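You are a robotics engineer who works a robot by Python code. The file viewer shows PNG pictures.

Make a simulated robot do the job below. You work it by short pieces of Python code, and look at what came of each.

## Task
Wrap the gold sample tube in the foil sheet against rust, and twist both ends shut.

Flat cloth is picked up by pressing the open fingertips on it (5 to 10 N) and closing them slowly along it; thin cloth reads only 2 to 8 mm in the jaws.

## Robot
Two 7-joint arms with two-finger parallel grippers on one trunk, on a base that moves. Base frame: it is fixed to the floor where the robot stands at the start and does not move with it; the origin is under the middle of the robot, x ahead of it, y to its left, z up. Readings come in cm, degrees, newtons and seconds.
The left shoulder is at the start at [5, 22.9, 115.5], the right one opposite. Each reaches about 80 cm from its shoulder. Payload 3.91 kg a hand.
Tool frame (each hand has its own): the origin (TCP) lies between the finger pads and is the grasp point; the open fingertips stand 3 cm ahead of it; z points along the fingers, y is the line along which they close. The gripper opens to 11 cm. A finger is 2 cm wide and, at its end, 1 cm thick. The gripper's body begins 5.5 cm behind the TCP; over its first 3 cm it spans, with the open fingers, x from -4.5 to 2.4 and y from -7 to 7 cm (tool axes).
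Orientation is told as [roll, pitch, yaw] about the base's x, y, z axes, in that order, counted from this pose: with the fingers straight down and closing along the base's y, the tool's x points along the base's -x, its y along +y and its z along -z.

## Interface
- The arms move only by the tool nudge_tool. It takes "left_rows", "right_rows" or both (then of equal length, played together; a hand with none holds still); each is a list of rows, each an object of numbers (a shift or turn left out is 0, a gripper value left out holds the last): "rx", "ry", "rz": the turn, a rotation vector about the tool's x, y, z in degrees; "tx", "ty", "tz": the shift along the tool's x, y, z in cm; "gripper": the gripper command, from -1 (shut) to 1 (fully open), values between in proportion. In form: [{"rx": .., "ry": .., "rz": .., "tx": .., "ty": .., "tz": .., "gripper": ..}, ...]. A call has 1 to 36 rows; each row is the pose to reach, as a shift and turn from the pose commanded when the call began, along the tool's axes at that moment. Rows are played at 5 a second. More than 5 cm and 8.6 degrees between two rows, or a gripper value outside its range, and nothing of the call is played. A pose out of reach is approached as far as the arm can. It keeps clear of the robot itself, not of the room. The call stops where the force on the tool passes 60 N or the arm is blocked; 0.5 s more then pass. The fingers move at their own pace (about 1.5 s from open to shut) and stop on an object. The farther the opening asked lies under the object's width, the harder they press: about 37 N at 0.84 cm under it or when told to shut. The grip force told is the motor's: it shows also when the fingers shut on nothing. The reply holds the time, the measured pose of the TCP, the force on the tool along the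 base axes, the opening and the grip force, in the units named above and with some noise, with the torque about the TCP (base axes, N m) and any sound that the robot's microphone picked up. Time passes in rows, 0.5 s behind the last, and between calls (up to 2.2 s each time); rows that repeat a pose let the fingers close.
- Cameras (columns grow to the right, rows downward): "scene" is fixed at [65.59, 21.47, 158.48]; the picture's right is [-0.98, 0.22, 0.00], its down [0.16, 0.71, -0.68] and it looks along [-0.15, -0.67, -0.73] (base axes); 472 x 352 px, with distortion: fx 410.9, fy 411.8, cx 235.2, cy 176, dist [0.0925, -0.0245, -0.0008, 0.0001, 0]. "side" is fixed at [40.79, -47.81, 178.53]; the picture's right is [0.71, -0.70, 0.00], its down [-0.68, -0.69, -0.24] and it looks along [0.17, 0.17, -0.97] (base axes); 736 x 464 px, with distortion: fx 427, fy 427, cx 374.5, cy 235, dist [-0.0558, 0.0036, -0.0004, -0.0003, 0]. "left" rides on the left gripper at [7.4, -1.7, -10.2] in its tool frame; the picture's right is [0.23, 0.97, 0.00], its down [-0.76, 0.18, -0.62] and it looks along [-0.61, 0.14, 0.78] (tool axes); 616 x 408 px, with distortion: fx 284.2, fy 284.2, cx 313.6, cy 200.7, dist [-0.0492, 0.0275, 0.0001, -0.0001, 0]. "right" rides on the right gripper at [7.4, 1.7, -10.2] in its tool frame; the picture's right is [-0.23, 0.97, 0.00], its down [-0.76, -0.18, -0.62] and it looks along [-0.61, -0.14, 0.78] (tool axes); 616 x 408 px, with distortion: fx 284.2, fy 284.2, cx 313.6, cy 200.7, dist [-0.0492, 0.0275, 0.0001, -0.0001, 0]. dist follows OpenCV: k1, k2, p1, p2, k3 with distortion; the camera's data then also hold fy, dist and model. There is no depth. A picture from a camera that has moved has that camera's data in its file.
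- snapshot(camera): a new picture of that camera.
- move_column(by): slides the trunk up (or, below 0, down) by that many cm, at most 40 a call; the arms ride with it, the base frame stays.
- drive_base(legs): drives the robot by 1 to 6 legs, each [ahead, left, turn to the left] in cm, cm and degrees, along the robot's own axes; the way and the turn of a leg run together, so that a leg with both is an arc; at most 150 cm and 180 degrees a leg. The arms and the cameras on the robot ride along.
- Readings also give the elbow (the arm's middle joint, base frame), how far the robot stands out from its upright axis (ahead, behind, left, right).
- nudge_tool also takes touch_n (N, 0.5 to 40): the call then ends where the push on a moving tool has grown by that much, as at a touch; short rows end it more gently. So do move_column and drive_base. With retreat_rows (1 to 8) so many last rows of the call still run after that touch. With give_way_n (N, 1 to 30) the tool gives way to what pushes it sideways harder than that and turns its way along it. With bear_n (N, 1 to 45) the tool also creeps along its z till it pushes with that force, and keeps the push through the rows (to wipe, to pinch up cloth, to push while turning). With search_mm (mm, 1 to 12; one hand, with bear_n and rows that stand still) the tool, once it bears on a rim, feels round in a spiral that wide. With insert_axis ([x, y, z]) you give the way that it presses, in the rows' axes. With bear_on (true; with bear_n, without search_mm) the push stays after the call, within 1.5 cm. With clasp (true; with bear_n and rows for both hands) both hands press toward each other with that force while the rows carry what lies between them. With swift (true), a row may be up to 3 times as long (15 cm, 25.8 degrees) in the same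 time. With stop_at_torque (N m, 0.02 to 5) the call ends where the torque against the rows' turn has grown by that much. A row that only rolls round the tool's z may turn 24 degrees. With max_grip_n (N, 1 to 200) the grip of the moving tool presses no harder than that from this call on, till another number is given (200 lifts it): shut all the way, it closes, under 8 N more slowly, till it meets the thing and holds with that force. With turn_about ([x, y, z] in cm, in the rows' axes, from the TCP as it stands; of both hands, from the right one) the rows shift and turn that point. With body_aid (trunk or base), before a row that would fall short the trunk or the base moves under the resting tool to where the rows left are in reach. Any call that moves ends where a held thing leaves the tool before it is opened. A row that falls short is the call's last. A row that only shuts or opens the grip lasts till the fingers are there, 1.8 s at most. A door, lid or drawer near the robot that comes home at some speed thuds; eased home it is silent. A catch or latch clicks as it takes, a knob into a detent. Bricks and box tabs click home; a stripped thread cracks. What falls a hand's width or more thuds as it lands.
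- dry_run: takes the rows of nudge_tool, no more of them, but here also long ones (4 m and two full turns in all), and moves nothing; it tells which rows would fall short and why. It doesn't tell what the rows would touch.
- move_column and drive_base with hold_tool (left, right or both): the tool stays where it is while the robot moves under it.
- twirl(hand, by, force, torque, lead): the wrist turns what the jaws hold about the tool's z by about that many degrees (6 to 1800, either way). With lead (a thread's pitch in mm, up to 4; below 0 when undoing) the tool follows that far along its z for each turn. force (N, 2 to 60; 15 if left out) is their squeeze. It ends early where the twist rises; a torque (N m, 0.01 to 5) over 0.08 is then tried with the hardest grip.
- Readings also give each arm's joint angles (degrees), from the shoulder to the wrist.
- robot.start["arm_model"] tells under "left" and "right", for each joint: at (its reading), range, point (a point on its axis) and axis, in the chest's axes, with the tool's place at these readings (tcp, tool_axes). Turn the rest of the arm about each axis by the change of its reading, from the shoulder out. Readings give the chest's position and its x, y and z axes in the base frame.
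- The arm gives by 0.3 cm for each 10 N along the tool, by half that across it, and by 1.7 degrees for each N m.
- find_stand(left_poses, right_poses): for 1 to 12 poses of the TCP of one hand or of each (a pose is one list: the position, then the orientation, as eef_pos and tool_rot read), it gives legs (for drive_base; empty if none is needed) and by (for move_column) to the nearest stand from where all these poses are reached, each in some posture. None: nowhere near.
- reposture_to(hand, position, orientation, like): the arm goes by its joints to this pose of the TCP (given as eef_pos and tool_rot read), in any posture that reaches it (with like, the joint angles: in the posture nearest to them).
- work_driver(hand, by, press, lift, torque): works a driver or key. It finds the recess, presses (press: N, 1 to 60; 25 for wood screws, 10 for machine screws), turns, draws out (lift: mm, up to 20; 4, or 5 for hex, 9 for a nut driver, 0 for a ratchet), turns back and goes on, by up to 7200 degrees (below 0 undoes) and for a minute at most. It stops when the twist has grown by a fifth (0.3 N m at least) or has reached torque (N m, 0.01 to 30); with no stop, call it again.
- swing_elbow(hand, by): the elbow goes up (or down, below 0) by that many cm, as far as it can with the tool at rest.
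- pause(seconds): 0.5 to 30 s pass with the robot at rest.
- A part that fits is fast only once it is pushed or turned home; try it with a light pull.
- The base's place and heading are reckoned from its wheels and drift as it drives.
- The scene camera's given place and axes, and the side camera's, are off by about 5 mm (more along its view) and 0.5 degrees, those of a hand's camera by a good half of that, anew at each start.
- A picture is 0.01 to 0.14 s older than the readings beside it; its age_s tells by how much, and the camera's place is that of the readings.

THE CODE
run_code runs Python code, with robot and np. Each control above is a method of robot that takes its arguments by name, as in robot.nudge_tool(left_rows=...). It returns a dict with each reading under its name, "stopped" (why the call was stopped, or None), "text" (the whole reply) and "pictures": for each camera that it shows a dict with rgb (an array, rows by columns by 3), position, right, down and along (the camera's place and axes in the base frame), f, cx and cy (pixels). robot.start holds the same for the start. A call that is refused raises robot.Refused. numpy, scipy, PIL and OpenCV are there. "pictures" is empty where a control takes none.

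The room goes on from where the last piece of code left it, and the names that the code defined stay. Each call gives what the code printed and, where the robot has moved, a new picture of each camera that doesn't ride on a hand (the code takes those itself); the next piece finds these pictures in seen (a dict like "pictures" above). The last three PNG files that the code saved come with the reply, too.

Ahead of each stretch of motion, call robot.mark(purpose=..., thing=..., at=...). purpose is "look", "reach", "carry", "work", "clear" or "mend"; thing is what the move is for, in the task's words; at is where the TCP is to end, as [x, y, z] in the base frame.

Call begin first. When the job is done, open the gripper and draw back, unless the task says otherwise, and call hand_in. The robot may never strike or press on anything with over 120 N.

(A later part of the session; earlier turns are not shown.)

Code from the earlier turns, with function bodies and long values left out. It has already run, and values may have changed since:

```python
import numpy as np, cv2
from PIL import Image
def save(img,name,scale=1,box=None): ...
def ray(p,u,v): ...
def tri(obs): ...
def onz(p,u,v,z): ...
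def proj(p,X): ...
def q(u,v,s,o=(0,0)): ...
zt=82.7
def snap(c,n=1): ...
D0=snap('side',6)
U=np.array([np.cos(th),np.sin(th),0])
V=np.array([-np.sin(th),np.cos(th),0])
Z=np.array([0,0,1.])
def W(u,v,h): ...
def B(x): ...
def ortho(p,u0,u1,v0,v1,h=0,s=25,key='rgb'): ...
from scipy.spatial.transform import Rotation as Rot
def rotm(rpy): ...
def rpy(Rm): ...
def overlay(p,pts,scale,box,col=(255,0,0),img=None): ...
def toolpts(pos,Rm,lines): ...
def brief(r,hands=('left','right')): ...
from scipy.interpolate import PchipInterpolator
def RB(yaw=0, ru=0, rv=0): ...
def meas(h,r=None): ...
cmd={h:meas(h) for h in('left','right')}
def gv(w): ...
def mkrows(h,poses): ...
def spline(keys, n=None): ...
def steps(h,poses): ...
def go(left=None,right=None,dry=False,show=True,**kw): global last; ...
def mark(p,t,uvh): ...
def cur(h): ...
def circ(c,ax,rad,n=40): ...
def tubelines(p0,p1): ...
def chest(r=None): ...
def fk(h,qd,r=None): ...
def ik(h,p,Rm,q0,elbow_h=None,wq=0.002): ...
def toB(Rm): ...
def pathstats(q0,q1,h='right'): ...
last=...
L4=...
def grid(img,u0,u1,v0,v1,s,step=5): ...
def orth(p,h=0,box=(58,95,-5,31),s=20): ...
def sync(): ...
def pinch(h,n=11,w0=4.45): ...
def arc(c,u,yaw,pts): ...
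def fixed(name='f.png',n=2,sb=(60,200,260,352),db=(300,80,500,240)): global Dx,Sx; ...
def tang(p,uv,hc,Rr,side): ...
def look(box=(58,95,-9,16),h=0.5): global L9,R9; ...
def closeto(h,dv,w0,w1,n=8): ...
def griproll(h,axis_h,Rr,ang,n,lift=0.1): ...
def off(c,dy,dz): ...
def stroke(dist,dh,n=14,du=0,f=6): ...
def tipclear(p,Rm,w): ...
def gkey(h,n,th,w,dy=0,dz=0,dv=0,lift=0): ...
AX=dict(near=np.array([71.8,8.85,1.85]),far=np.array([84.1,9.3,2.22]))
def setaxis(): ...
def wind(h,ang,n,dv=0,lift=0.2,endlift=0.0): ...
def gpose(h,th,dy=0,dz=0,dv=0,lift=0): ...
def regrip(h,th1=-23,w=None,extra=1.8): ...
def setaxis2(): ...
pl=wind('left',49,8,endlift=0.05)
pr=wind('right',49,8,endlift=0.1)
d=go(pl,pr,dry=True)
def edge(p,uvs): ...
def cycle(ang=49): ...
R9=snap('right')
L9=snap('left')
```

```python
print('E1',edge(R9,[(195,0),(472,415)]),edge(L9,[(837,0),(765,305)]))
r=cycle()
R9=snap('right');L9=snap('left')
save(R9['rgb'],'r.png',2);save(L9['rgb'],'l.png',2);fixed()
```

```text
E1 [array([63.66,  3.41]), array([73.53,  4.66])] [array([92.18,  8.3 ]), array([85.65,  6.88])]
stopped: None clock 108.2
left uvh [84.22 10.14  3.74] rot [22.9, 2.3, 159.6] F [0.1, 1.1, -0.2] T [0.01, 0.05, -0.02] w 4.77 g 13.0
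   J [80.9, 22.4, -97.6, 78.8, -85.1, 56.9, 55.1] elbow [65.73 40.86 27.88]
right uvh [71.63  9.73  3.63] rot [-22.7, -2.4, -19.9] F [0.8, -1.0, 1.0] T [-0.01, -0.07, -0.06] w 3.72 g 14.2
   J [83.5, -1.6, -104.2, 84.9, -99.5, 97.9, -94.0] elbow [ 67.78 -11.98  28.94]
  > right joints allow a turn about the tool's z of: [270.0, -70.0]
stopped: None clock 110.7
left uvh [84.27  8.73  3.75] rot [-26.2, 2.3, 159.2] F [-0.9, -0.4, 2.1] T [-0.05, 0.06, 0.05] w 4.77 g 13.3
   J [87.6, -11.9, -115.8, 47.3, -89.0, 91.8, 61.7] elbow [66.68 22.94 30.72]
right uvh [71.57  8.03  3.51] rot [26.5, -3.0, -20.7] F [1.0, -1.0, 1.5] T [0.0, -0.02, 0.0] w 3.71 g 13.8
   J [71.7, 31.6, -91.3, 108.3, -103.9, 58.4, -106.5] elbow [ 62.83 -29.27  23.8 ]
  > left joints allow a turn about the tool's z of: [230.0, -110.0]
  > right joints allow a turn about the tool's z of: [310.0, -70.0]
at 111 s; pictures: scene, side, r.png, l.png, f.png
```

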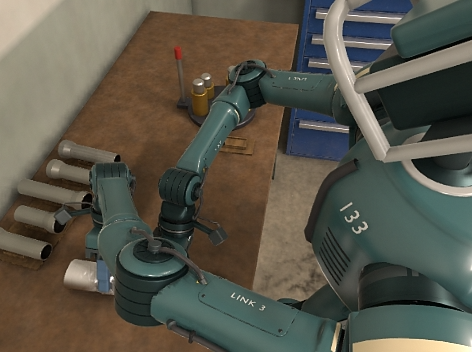

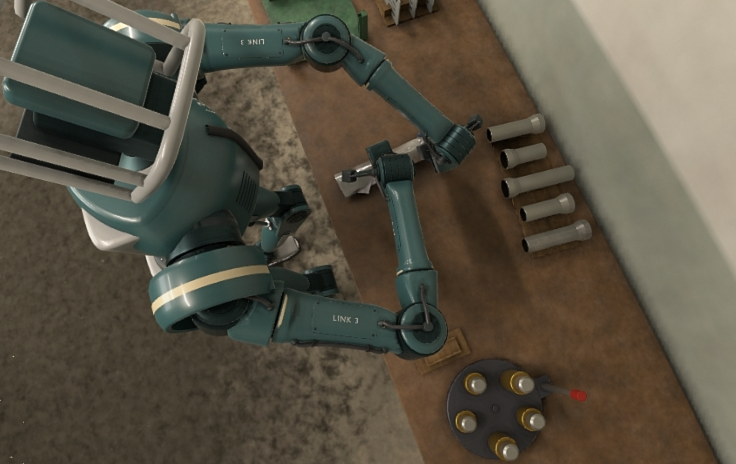

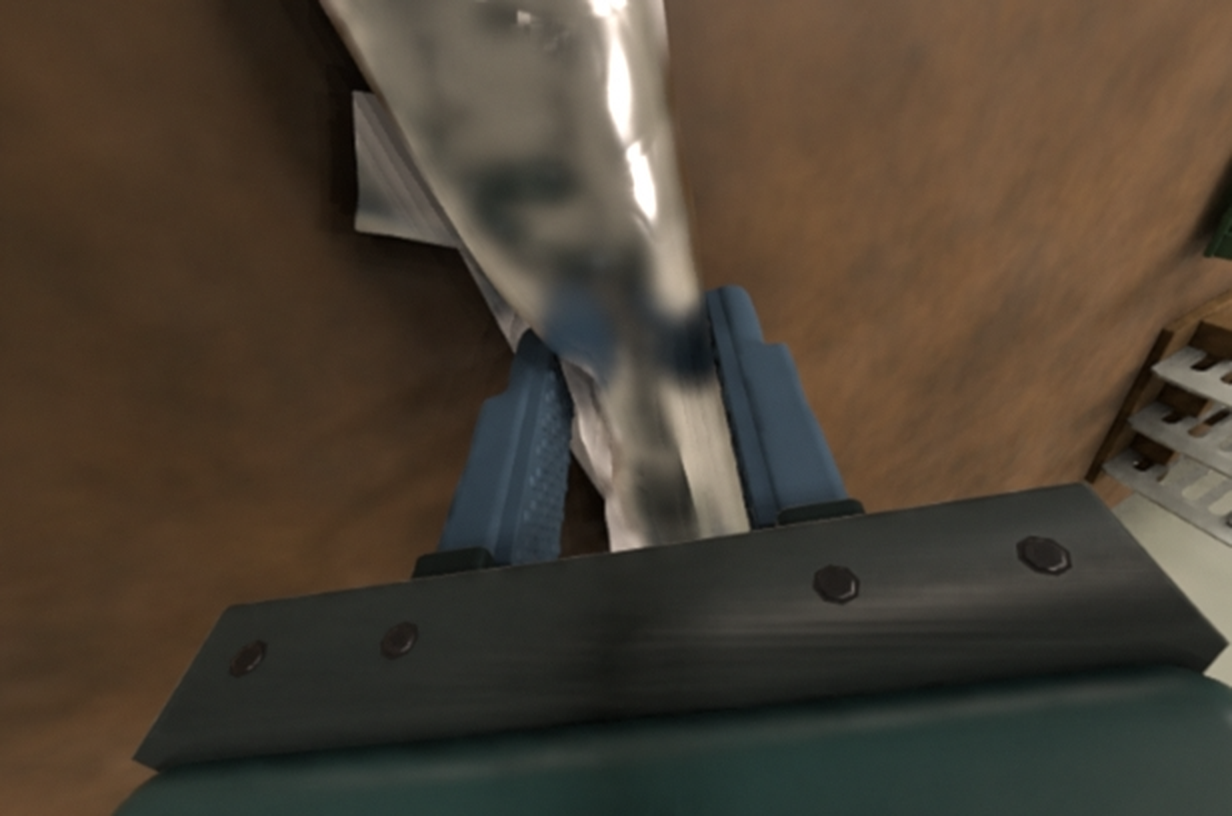

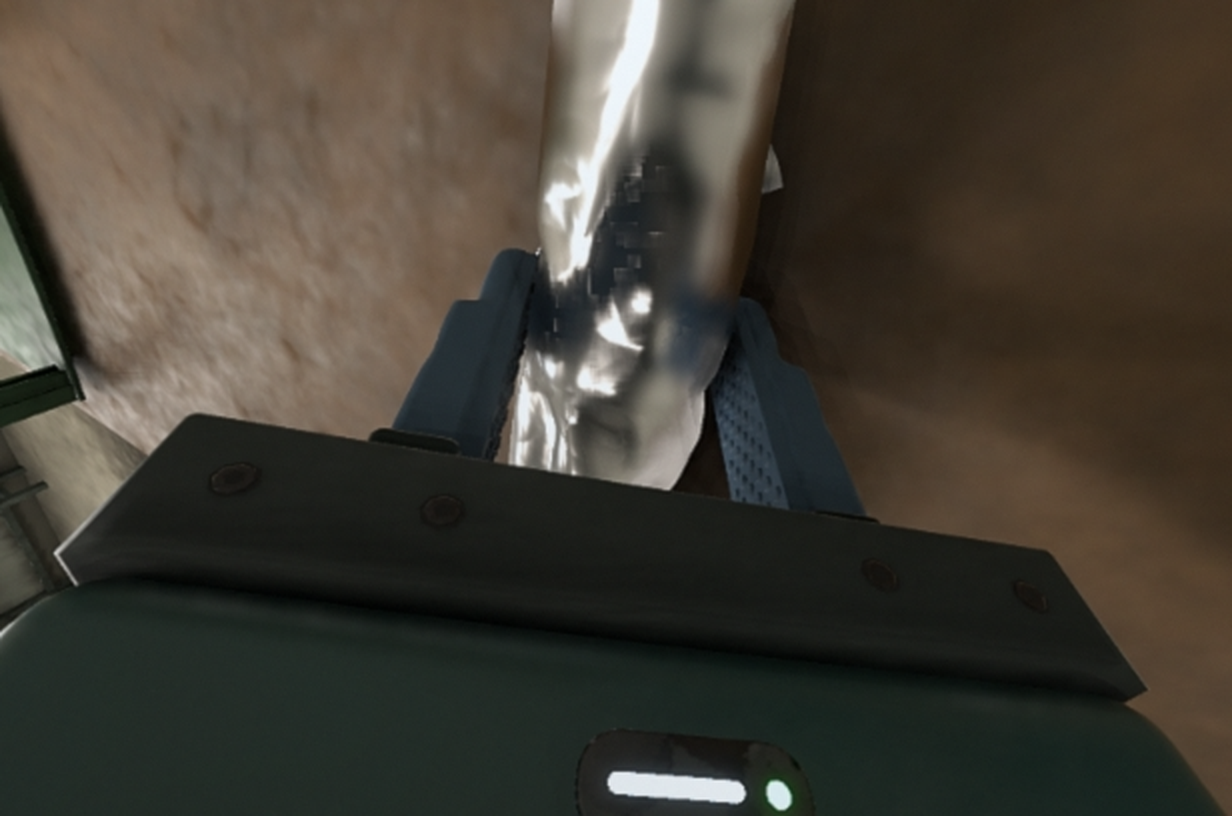

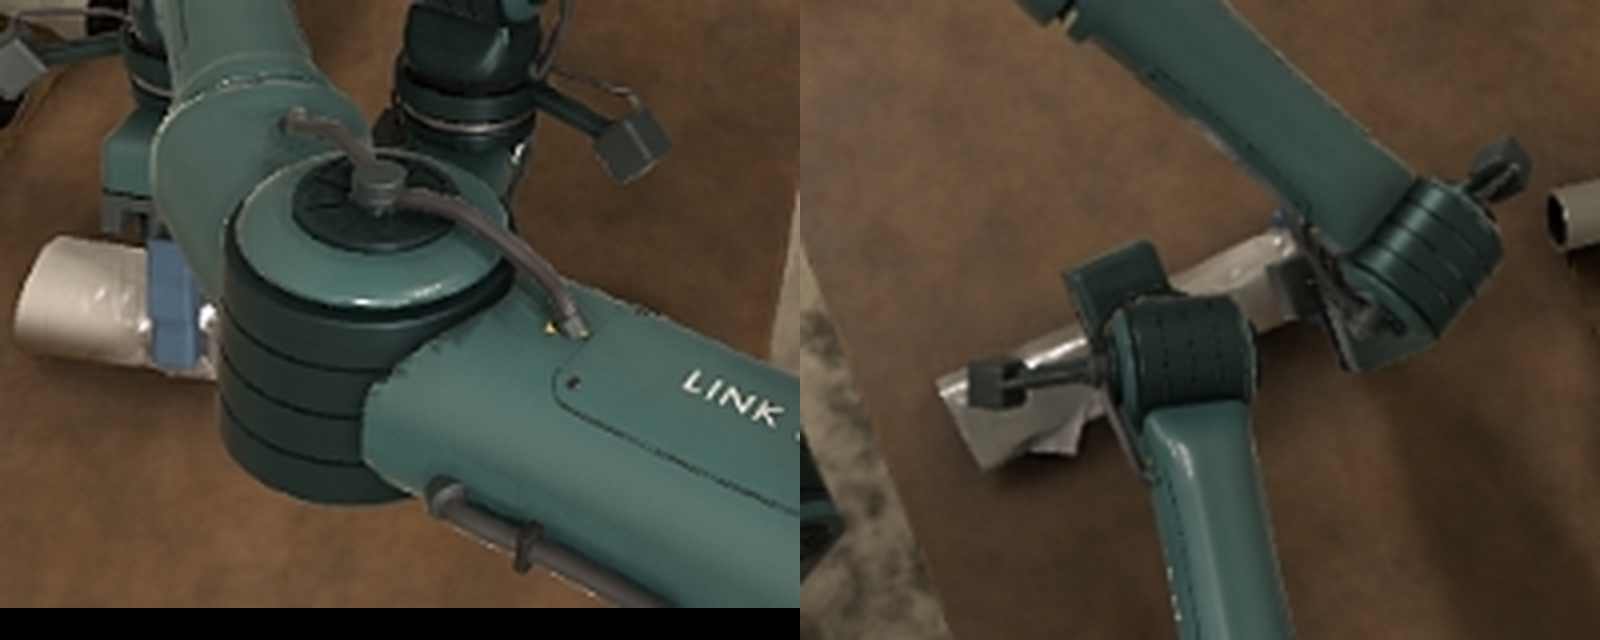

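```python
r=cycle()
R9=snap('right');L9=snap('left')
save(R9['rgb'],'r.png',2);save(L9['rgb'],'l.png',2);fixed()
```

```text
stopped: None clock 117.0
left uvh [84.22 10.17  3.78] rot [22.8, 1.9, 160.3] F [-0.1, 0.5, 0.2] T [-0.07, 0.07, 0.13] w 4.83 g 12.8
   J [81.8, 22.3, -98.6, 78.7, -84.1, 56.6, 55.6] elbow [65.87 40.98 28.27]
right uvh [71.47  9.6   3.86] rot [-22.8, -2.3, -19.5] F [-0.1, 0.5, -0.2] T [0.03, -0.02, -0.03] w 3.75 g 14.3
   J [84.0, -1.5, -104.4, 85.3, -99.0, 98.0, -94.3] elbow [ 67.64 -12.    29.06]
  > right joints allow a turn about the tool's z of: [270.0, -70.0]
stopped: None clock 119.1
left uvh [84.24  8.6   3.91] rot [-26.1, 2.5, 160.0] F [-0.7, -0.1, -2.2] T [-0.02, 0.0, 0.0] w 4.82 g 12.6
   J [87.4, -11.7, -115.0, 47.3, -89.7, 92.3, 62.5] elbow [66.73 22.95 30.21]
right uvh [71.62  7.6   3.72] rot [26.2, -2.3, -19.8] F [0.5, 1.2, -0.6] T [0.0, -0.05, 0.08] w 3.75 g 13.9
   J [71.9, 31.8, -91.3, 108.0, -102.4, 58.7, -108.2] elbow [ 63.07 -29.52  24.15]
  > left joints allow a turn about the tool's z of: [230.0, -110.0]
  > right joints allow a turn about the tool's z of: [310.0, -60.0]
at 119 s; pictures: scene, side, r.png, l.png, f.png
```

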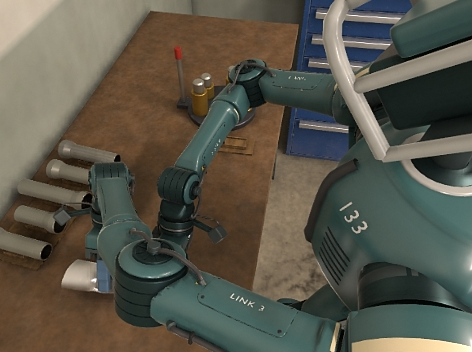

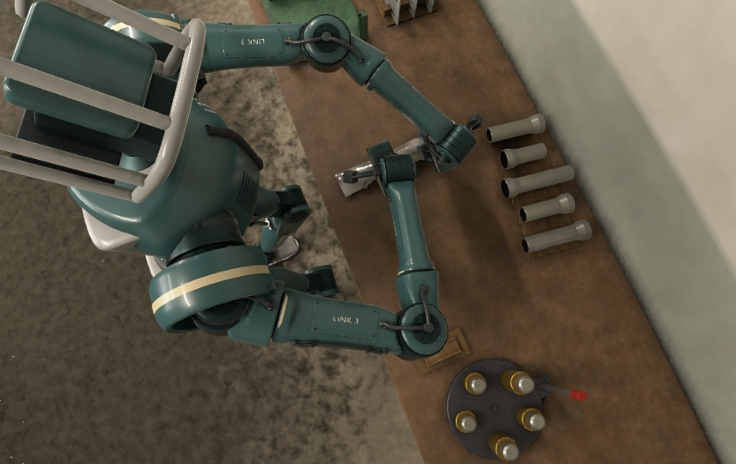

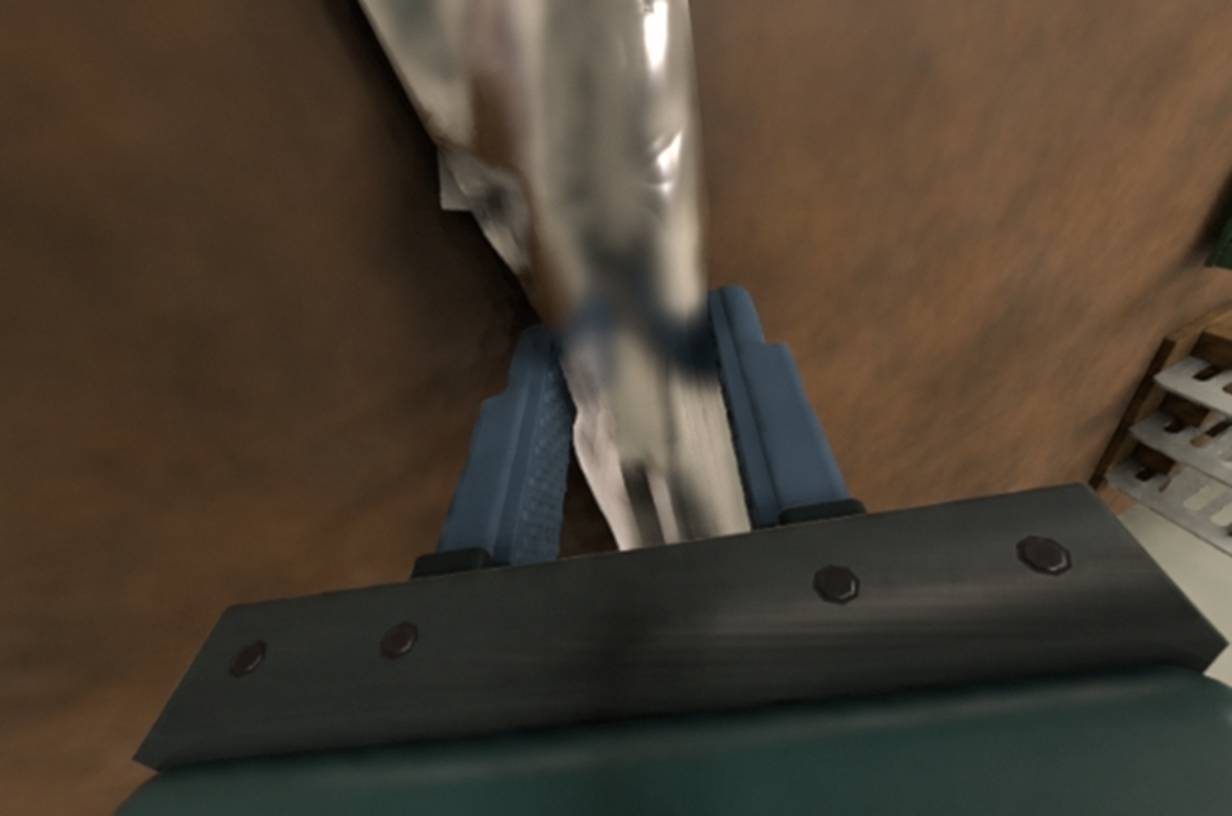

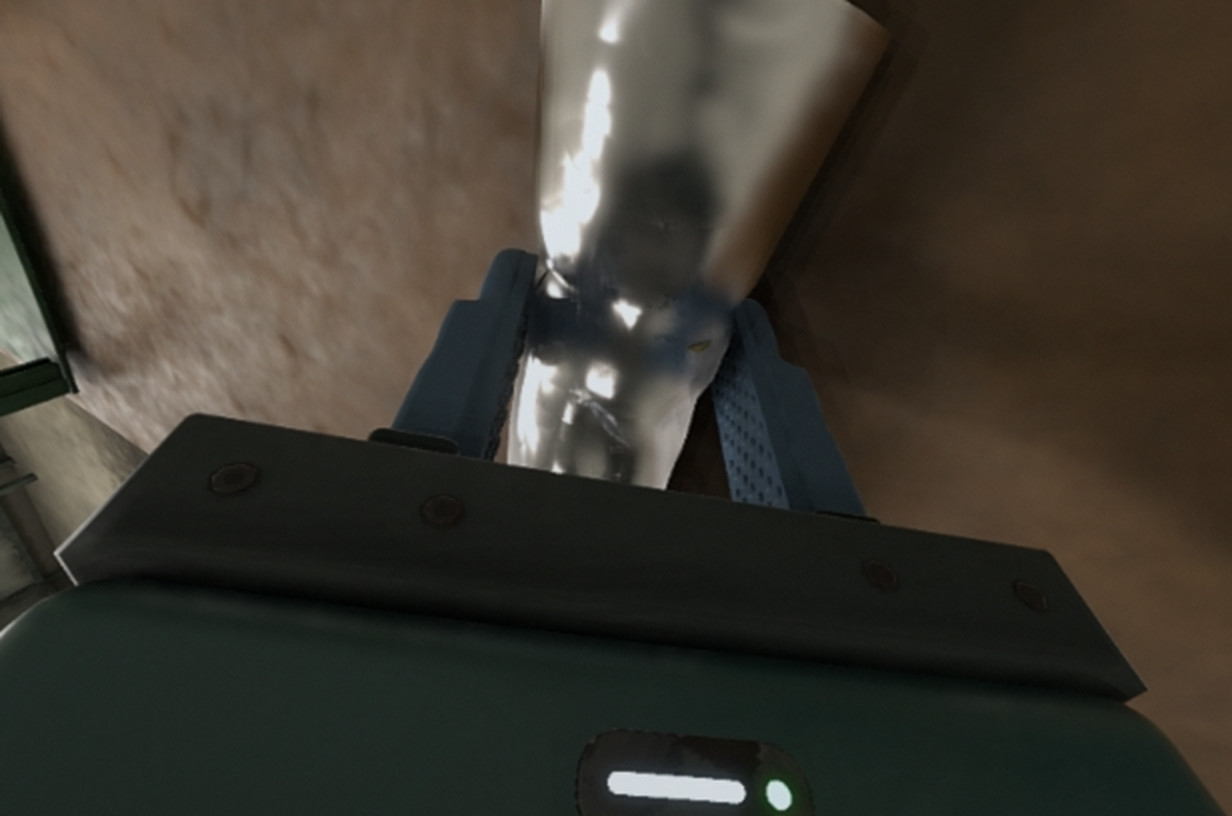

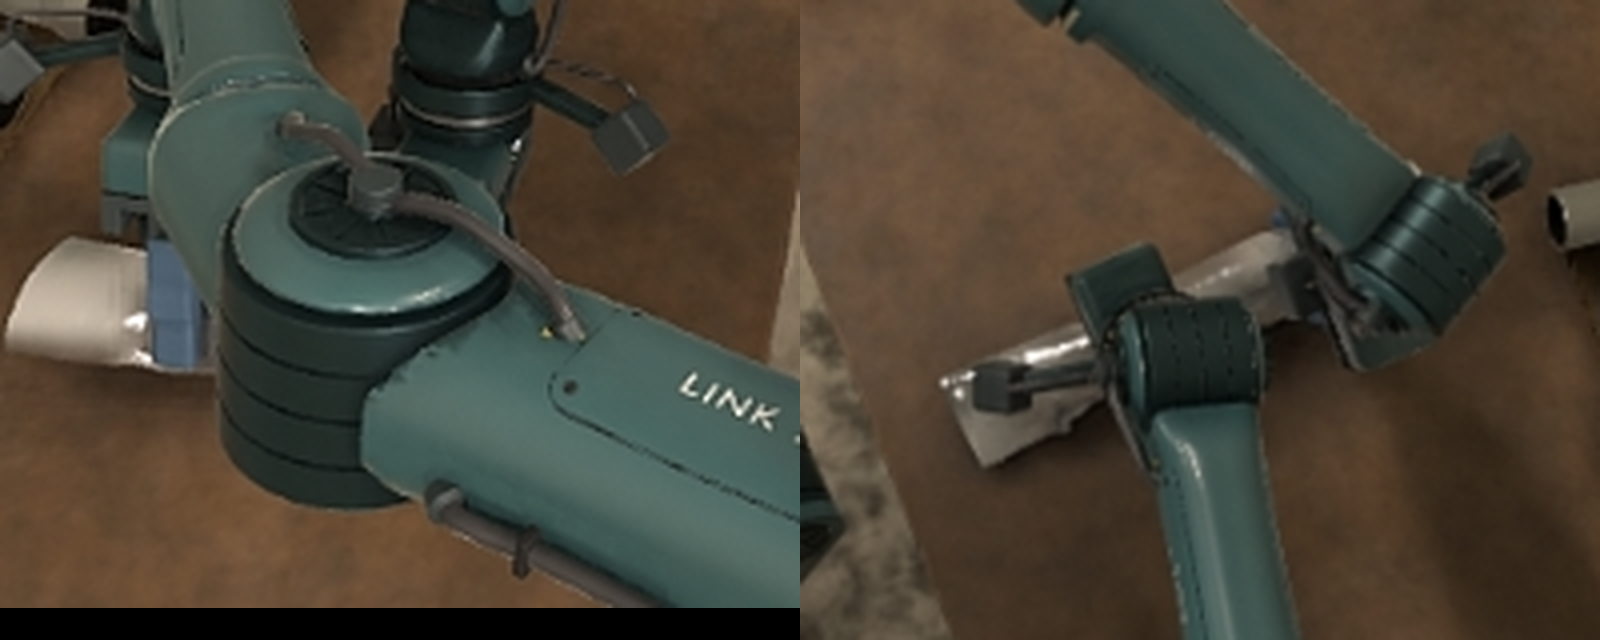

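```python
save(snap('left',3)['rgb'],'l.png',8,(300,130,400,210))
def RT(e_az,roll,el=0):
    # left hand pointing along -e ; roll=0: camera (tool x) up
    e=np.cos(np.radians(e_az))*U+np.sin(np.radians(e_az))*V
    e=e*np.cos(np.radians(el))+Z*np.sin(np.radians(el))
    z=-e;x=Z-(Z@z)*z;x/=np.linalg.norm(x);y=np.cross(z,x)
    return np.stack([x,y,z],1)@Rot.from_euler('z',roll,degrees=True).as_matrix()
ql=np.array(last['left_joint angles'])
from scipy.spatial.transform import Slerp
for az,c in [(90,(72,-3,17)),(100,(72,-3,17)),(90,(70,-6,20))]:
    e=np.cos(np.radians(az))*U+np.sin(np.radians(az))*V
    pt=W(*c)+e*15.5
    p0,Rm=meas('left');qq=ql.copy()
    # pure tilt from hand-down (yaw 180) to pointing along -e
    Rend=Rot.from_rotvec(U*np.radians(-90)).as_matrix()@RB(180)
    Rend=Rot.from_rotvec(Z*np.radians(az-90)).as_matrix()@Rend
    sl=Slerp([0,1],Rot.from_matrix([Rm,Rend]))
    for s in np.linspace(0.1,1,10):
        qq,er=ik('left',p0+(pt-p0)*s,sl(s).as_matrix(),qq,29)
    roll=Rot.from_matrix(RT(az,0).T@Rend).as_rotvec(degrees=True)
    print(az,c,qq,round(er,2),'roll',roll,'elbow',B(fk('left',qq)[2][3]))
    qr=np.array(last['right_joint angles'])
    for yaw in np.arange(0,-271-(90-az),-30).tolist()+[az-360]:
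        qr,er=ik('right',W(c[0],c[1],c[2]+1.9),RB(yaw),qr,30)
        if yaw in(-90,az-360): print('   right',yaw,qr,round(er,2))
```

```text
90 (72, -3, 17) [  81.35   52.45 -109.27  109.35   19.64   36.48  -40.19] 0.0 roll [ -0.   0. -90.] elbow [56.78 54.5  28.98]
   right -90 [ 82.86  34.58 -71.8  112.24 -90.18 105.28 -13.11] 0.0
   right -270 [ 82.86  34.57 -71.8  112.2  -90.19 105.29 166.85] 0.0
   right -270 [ 82.86  34.57 -71.8  112.2  -90.19 105.29 166.86] 0.0
100 (72, -3, 17) [  80.6    57.24 -112.03  121.83   42.68   24.29  -66.08] 0.0 roll [ -0.   0. -90.] elbow [54.69 56.13 28.96]
   right -90 [ 82.86  34.58 -71.8  112.24 -90.18 105.28 -13.11] 0.0
   right -260 [ 82.86  34.57 -71.8  112.2  -90.19 105.29 156.86] 0.0
90 (70, -6, 20) [  81.02   51.61 -104.3   116.22   19.07   27.75  -37.32] 0.0 roll [ -0.   0. -90.] elbow [57.16 54.17 28.97]
   right -90 [ 81.91  39.14 -64.39 117.31 -86.17 111.05 -12.35] 0.0
   right -270 [ 81.91  39.13 -64.39 117.27 -86.18 111.05 167.62] 0.0
   right -270 [ 81.91  39.13 -64.39 117.27 -86.18 111.05 167.62] 0.0
at 119 s; pictures: l.png
```

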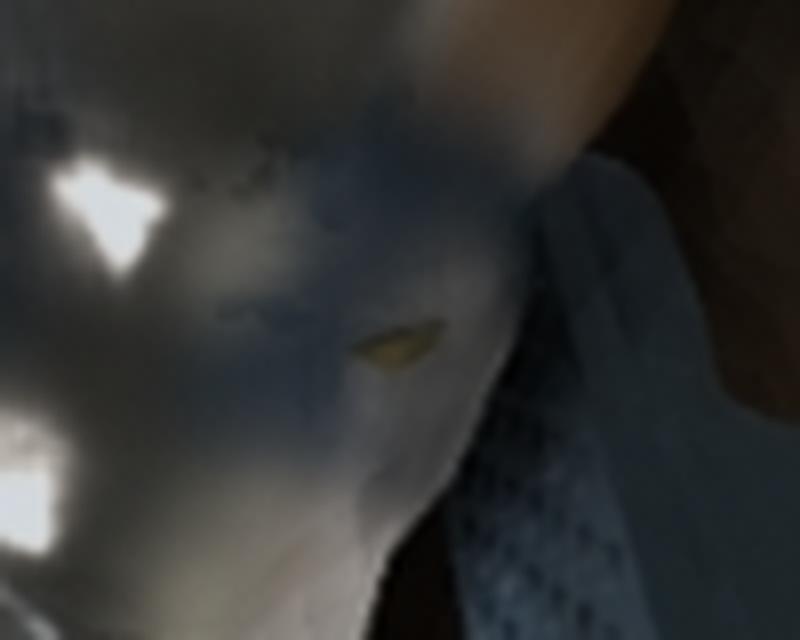

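```python
sync();setaxis();print(AX)
def seg(pa,Ra,pb,Rb2,n,g=None,ease=True):
    sl=Slerp([0,1],Rot.from_matrix([Ra,Rb2]));out=[]
    for i in range(1,n+1):
        s=i/n
        if ease: s=0.7*s+0.3*s*s*(3-2*s)
        out.append((pa+(pb-pa)*s,sl(s).as_matrix(),g))
    return out
def posepath(keys,n=None):
    # keys: (row,pos,Rm,width); position by pchip, rotation by slerp
    t=np.array([k[0] for k in keys],float);n=n or int(t[-1])
    f=PchipInterpolator(t,np.array([k[1] for k in keys]));sl=Slerp(t,Rot.from_matrix([k[2] for k in keys]))
    wk=[(k[0],k[3]) for k in keys if k[3] is not None];out=[]
    for i in range(1,n+1):
        x=min(i,t[-1]);g=None if not wk else gv(np.interp(i,[a for a,b in wk],[b for a,b in wk]))
        out.append((f(x),sl(x).as_matrix(),g))
    return out
AZ=93;E=np.cos(np.radians(AZ))*U+np.sin(np.radians(AZ))*V
C=W(73,-6,15)
p0,Rm=cmd['left'];zl=Rm[:,2];yl=-Rm[:,1]
Rpre=RT(AZ,25);ppre=C+E*29
R1_=Rot.from_rotvec(U*np.radians(-8)).as_matrix()@Rm
sl=Slerp([0,1],Rot.from_matrix([R1_,Rpre]))
pl=posepath([(0,p0,Rm,4.8),(2,p0+yl*0.45-zl*0.2,Rm,6.2),(3,p0+yl*0.6-zl*0.7,Rm,6.6),(6,p0+yl*0.9-zl*5,R1_,7),(13,W(83,15,15),sl(7/22).as_matrix(),9),(28,ppre,Rpre,11)])
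a,b=W(*AX['near']),W(*AX['far']);s=(77.0-AX['near'][0])/(AX['far'][0]-AX['near'][0]);mid=B(a+(b-a)*s);mid[2]=2.0;print(mid)
def mpose(th,dy=0,dz=0,u=77.0):
    p,Rm=gpose('right',th,dy,dz-0.6)
    return p-W(*AX['near'])+W(*mid)+(u-77.0)*(b-a)/np.linalg.norm(b-a),Rm
p0,Rm=cmd['right'];zr=Rm[:,2];yr=Rm[:,1]
pr=posepath([(0,p0,Rm,None),(10,p0,Rm,None),(12,p0+yr*0.45-zr*0.2,Rm,None),(13,p0+yr*0.6-zr*0.7,Rm,None),(16,*mpose(18,0.3,3.8,72.5),None),(21,*mpose(-6,0,4.0,76.7),None),(25,*mpose(-10,-0.3,0.4),None),(28,*mpose(-10),None)])
ws=np.interp(np.arange(1,29),[10,12,13,16,24,28],[3.7,5.1,5.5,6.4,6.2,4.2])
pr=[(p,Rm,None if i<10 else gv(ws[i])) for i,(p,Rm,g) in enumerate(pr)]
print([round(float(tipclear(p,Rm,w)),2) for (p,Rm,g),w in zip(pr,ws)])
pr.append((*pr[-1][:2],-1));pl.append(pl[-1])
d=go(pl,pr,dry=True)
```

```text
{'near': array([71.64,  8.44,  2.02]), 'far': array([84.27,  9.39,  2.3 ])}
[77.    8.84  2.  ]
[0.35, 0.35, 0.35, 0.35, 0.35, 0.35, 0.35, 0.35, 0.35, 0.35, 0.31, 0.42, 0.85, 1.7, 2.67, 3.27, 3.69, 4.1, 4.5, 4.71, 4.41, 3.84, 2.64, 1.38, 0.67, 0.49, 0.38, 0.36]
{'left': (np.float64(1.8), np.float64(6.47)), 'right': (np.float64(1.26), np.float64(4.8))}
every row is in reach
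at 119 s; pictures: scene, side
```

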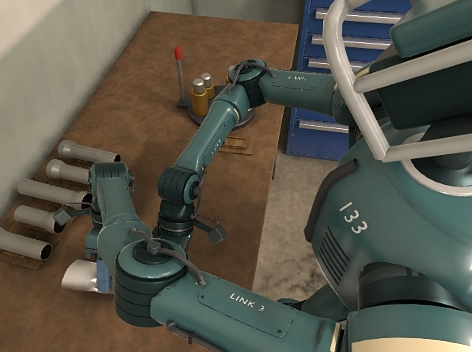

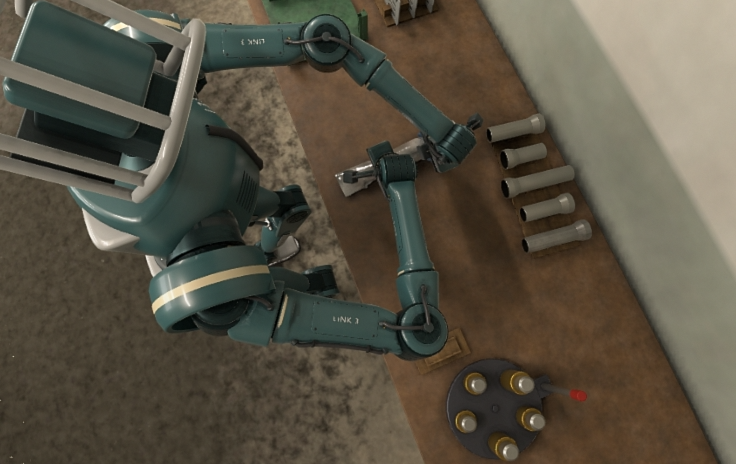

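```python
mark('reach','gold sample tube in the foil',B(pr[-1][0]))
pl_rest,pr_rest=pl[21:],pr[21:]
r=go(pl[:21],pr[:21])
look(box=(58,95,-2,20),h=2)
```

```text
stopped: None clock 123.7
left uvh [78.58 21.26 15.  ] rot [-16.9, 63.2, 82.6] F [6.4, 4.6, -2.2] T [0.16, -0.2, 0.07] w 9.93 g 0.1
   J [101.7, 62.4, -123.3, 120.3, -124.9, 3.5, 20.2] elbow [52.33 57.85 34.81]
right uvh [76.57  9.46  7.39] rot [-5.7, -3.5, -17.4] F [-6.3, -2.9, 2.5] T [0.32, -0.4, 0.37] w 6.4 g 0.1
   J [86.3, 8.9, -97.1, 87.6, -98.2, 86.7, -105.4] elbow [ 67.94 -17.67  30.48]
  > left joints allow a turn about the tool's z of: [230.0, -180.0]
  > right joints allow a turn about the tool's z of: [290.0, -60.0]
at 124 s; pictures: scene, side, h.png, f.png, o.png
```

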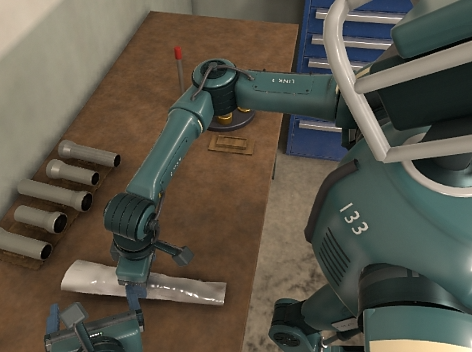

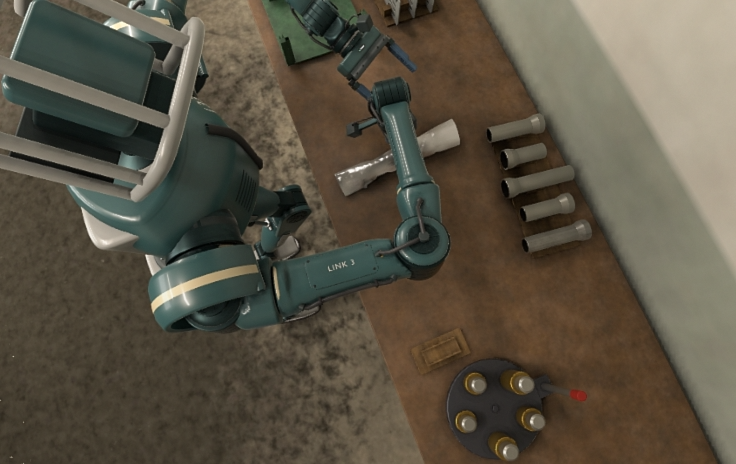

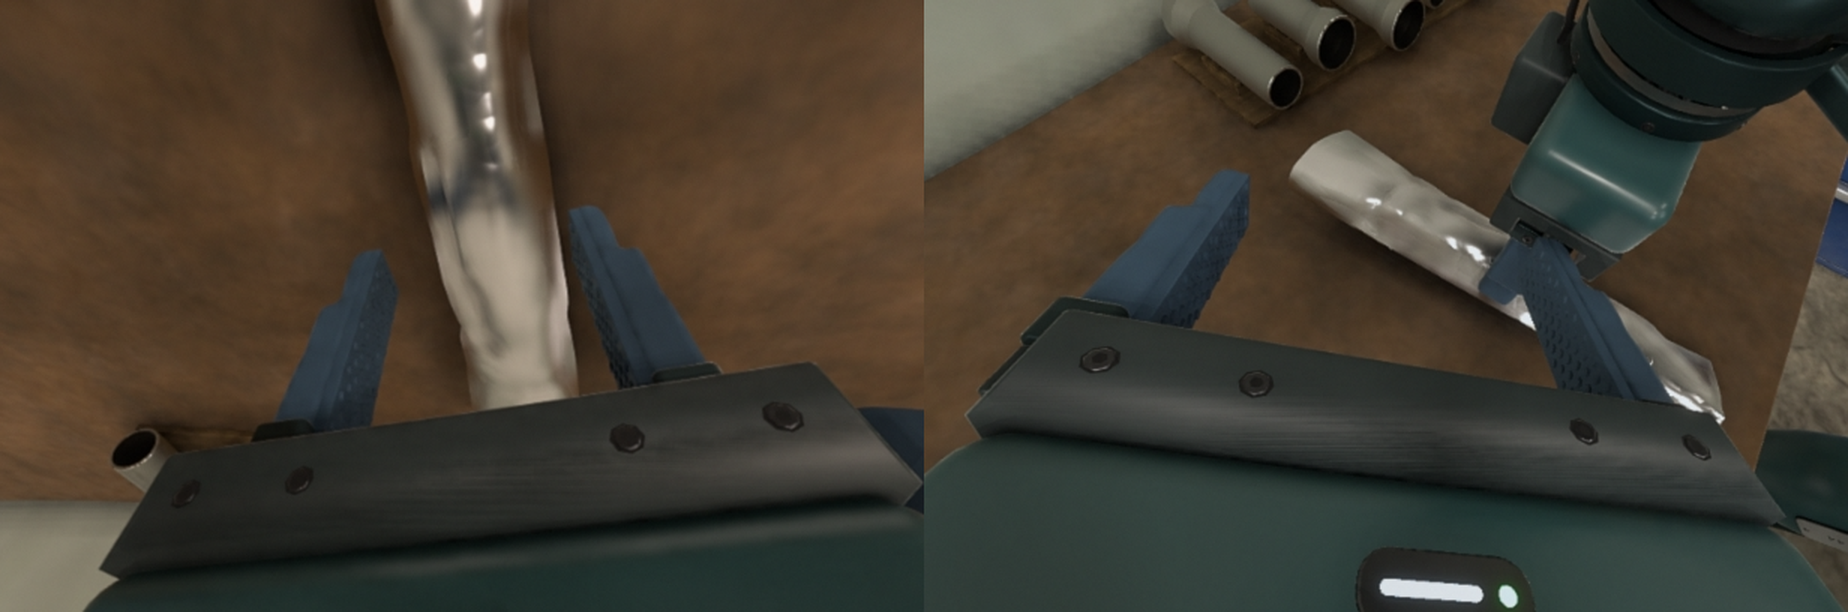

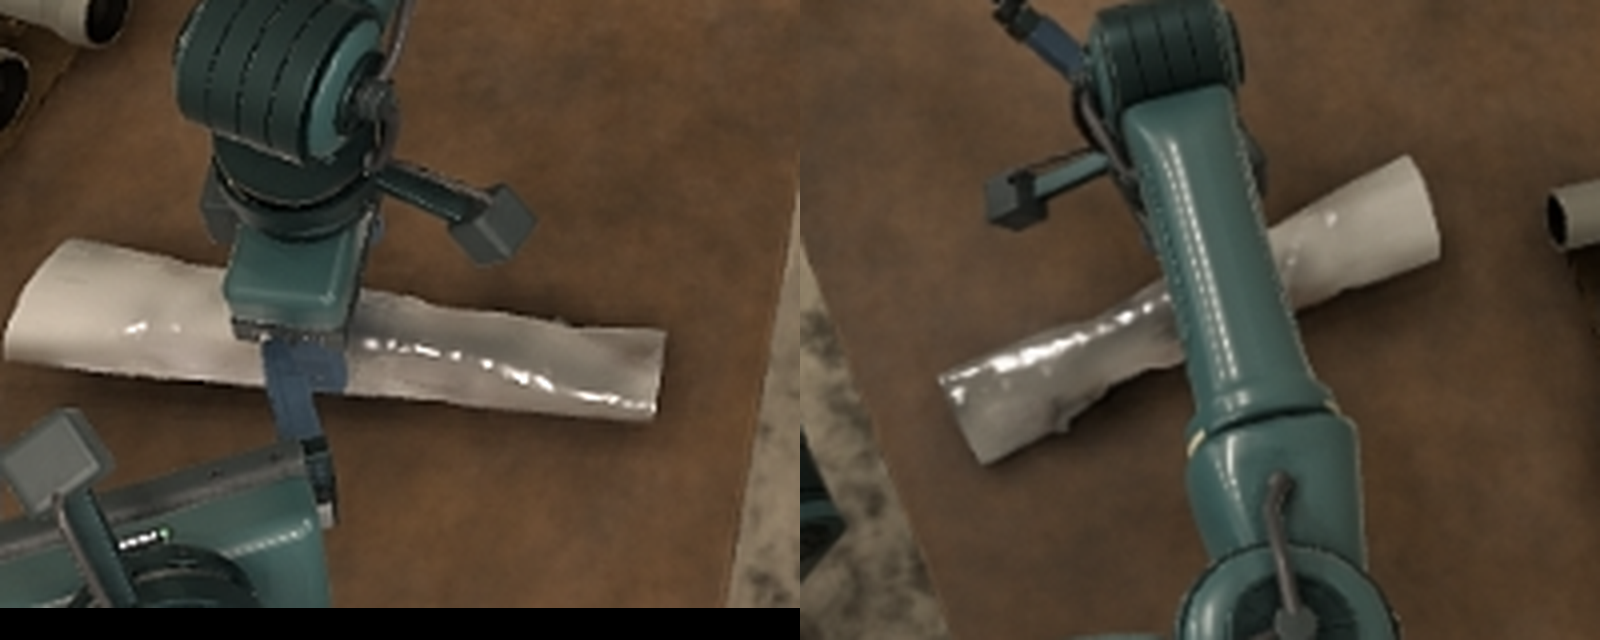

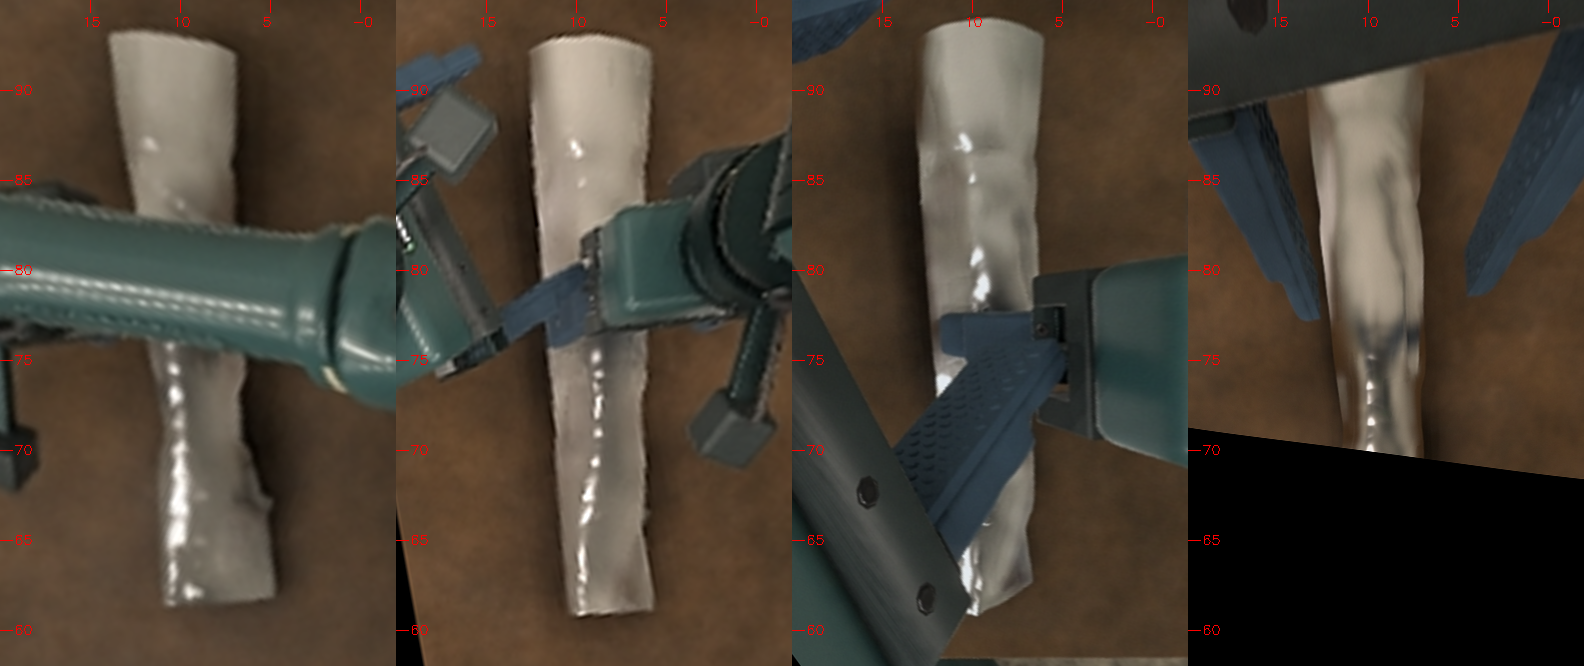

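```python
sync()
p0,Rm=cmd['left']
print('tube',[tang(R9,q(*uv,1.5),1.9,2.1,-1) for uv in [(535,80),(557,200),(570,300)]],[tang(R9,q(*uv,1.5),1.9,2.1,1) for uv in [(400,100),(425,220),(455,310)]])
def rolls(p,az,r0,r1,n,g=None): return [(p,RT(az,r0+(r1-r0)*i/n),g) for i in range(1,n+1)]
def tryp(h,poses):
    try: return robot.dry_run(**{h+'_rows':mkrows(h,poses)})['text'][:260]
    except robot.Refused as ex: return 'refused '+str(ex)
pa=p0+V*3+U*0.5
pg=C+E*16
base=posepath([(0,p0,Rm,None),(2,pa,Rm,None),(8,W(74,26,15),RT(AZ,25),None),(11,pg,RT(AZ,25),None)])
print(tryp('left',base))
print('neg',tryp('left',base+rolls(pg,AZ,25,-295,16)))
print('pos',tryp('left',base+rolls(pg,AZ,25,225,10)))
```

```text
tube [array([72.39,  9.47]), array([76.83, 10.14]), array([82.12, 10.71])] [array([72.34,  9.14]), array([76.98,  8.99]), array([82.11,  9.37])]
every row is in reach
neg left hand would fall short: row 17, 18, 19, 20, 21, 22, 23, 24, 25, 26, 27 (row 17: the arm would meet the other arm; short by 0.0 cm and 11.0 degrees; the last pose is in reach with the trunk moved by 5.0 cm; with body_aid the robot looks for a place from whi
pos left hand would fall short: row 12, 13, 14, 15, 16, 17, 18, 19, 20, 21 (row 12: the arm would meet the other arm; short by 0.0 cm and 14.0 degrees; the last pose is in reach with the trunk moved by 5.0 cm; with body_aid the robot looks for a place from which t
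at 124 s; pictures: scene, side
```

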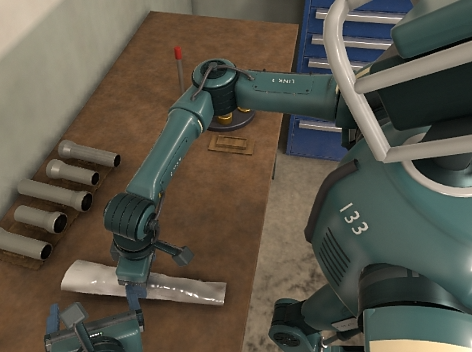

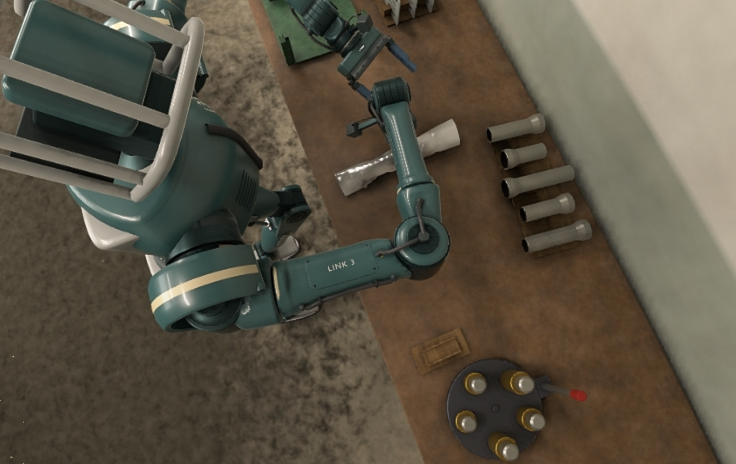

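```python
print('post top',B(tri([(L4,*q(90,215,2)),(D0,*q(727,25,2))])[0]),tri([(L4,*q(90,215,2)),(D0,*q(727,25,2))])[1])
pw=W(76,26,18)
base=posepath([(0,p0,Rm,None),(2,pa,Rm,None),(8,pw,RT(AZ,25),None)])
print(tryp('left',base))
print('neg',tryp('left',base+rolls(pw,AZ,25,-295,16)))
print('pos',tryp('left',base+rolls(pw,AZ,25,225,10)))
qq=np.array(last['left_joint angles'])
for p,R_2,g in base+seg(pw,RT(AZ,25),pg,RT(AZ,25),4):
    qq,er=ik('left',p,R_2,qq);print(qq.round(),round(er,2))
```

```text
post top [82.14 44.66  9.58] [0.03, 0.03]
every row is in reach
neg every row is in reach
pos every row is in reach
[  90.   67. -108.  119.  -84.    9.  -25.] 0.01
[  85.   69. -103.  118.  -75.   12.  -36.] 0.0
[ 65.  71. -82. 115. -49.  19. -70.] 0.0
[ 54.  70. -70. 111. -34.  26. -90.] 0.0
[  48.   69.  -63.  107.  -26.   35. -103.] 0.0
[  45.   67.  -60.  103.  -21.   43. -112.] 0.0
[  44.   65.  -58.  100.  -18.   51. -118.] 0.0
[  43.   63.  -56.   97.  -16.   58. -123.] 0.0
[  43.   60.  -58.  101.  -18.   52. -122.] 0.0
[  43.   57.  -60.  105.  -21.   44. -122.] 0.0
[  43.   52.  -64.  108.  -25.   37. -121.] 0.0
[  44.   48.  -67.  109.  -28.   32. -120.] 0.0
at 124 s; pictures: scene, side
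```

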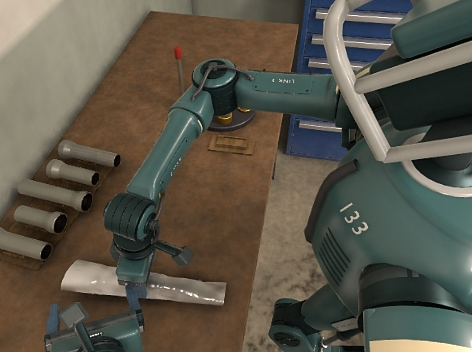

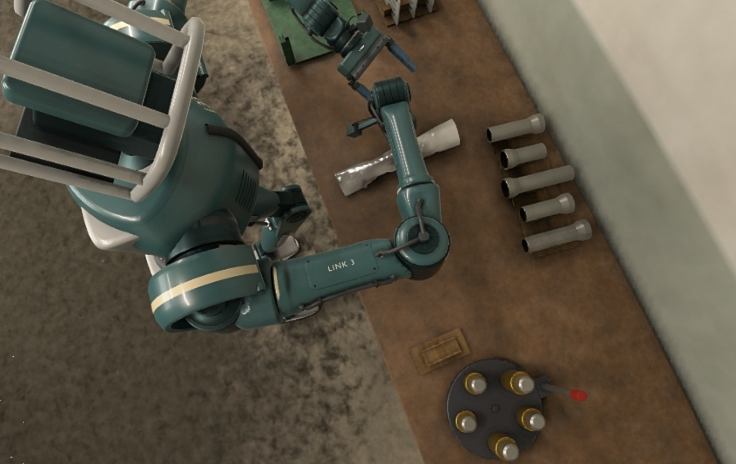

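```python
mid=np.array([77.0,9.35,2.0])
pl=posepath([(0,p0,Rm,10),(2,pa,Rm,None),(10,pw,RT(AZ,25),11)],13)
p0r,Rr=cmd['right']
pr=posepath([(0,p0r,Rr,6.5),(2,p0r,Rr,6.8),(5,*mpose(-6,0,3.0),6.8),(9,*mpose(-8,0,0.2),6.4),(12,*mpose(-8),4.2)])
pr.append((*pr[-1][:2],-1))
print(steps('left',pl),steps('right',pr),[round(float(tipclear(p,R_2,max(3.7,(g+1)*5.5))),2) for p,R_2,g in pr])
mark('reach','gold sample tube in the foil',B(pr[-1][0]))
r=go(pl,pr,max_grip_n=28)
look(box=(58,95,-2,20),h=2)
```

```text
(np.float64(1.84), np.float64(5.75)) (np.float64(0.9), np.float64(0.65)) [4.54, 4.54, 4.35, 3.91, 3.4, 2.68, 1.76, 0.94, 0.5, 0.45, 0.43, 0.45, 0.49]
stopped: None clock 127.9
left uvh [75.98 25.58 17.97] rot [-91.4, 65.7, -21.9] F [0.3, -0.7, 0.3] T [0.02, 0.0, -0.01] w 10.82 g 0.0
   J [103.7, 58.0, -137.4, 96.8, -152.0, -61.8, 23.2] elbow [54.13 56.7  35.45]
right uvh [76.62  9.41  3.23] rot [-8.5, -1.0, -20.1] F [-0.2, -0.5, -0.1] T [0.0, 0.0, -0.02] w 3.74 g 25.9
   J [82.6, 5.7, -100.0, 81.1, -99.0, 86.1, -105.6] elbow [ 67.44 -16.03  28.26]
  > left joints allow a turn about the tool's z of: [200.0, -150.0]
  > right joints allow a turn about the tool's z of: [290.0, -60.0]
at 128 s; pictures: scene, side, h.png, f.png, o.png
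```

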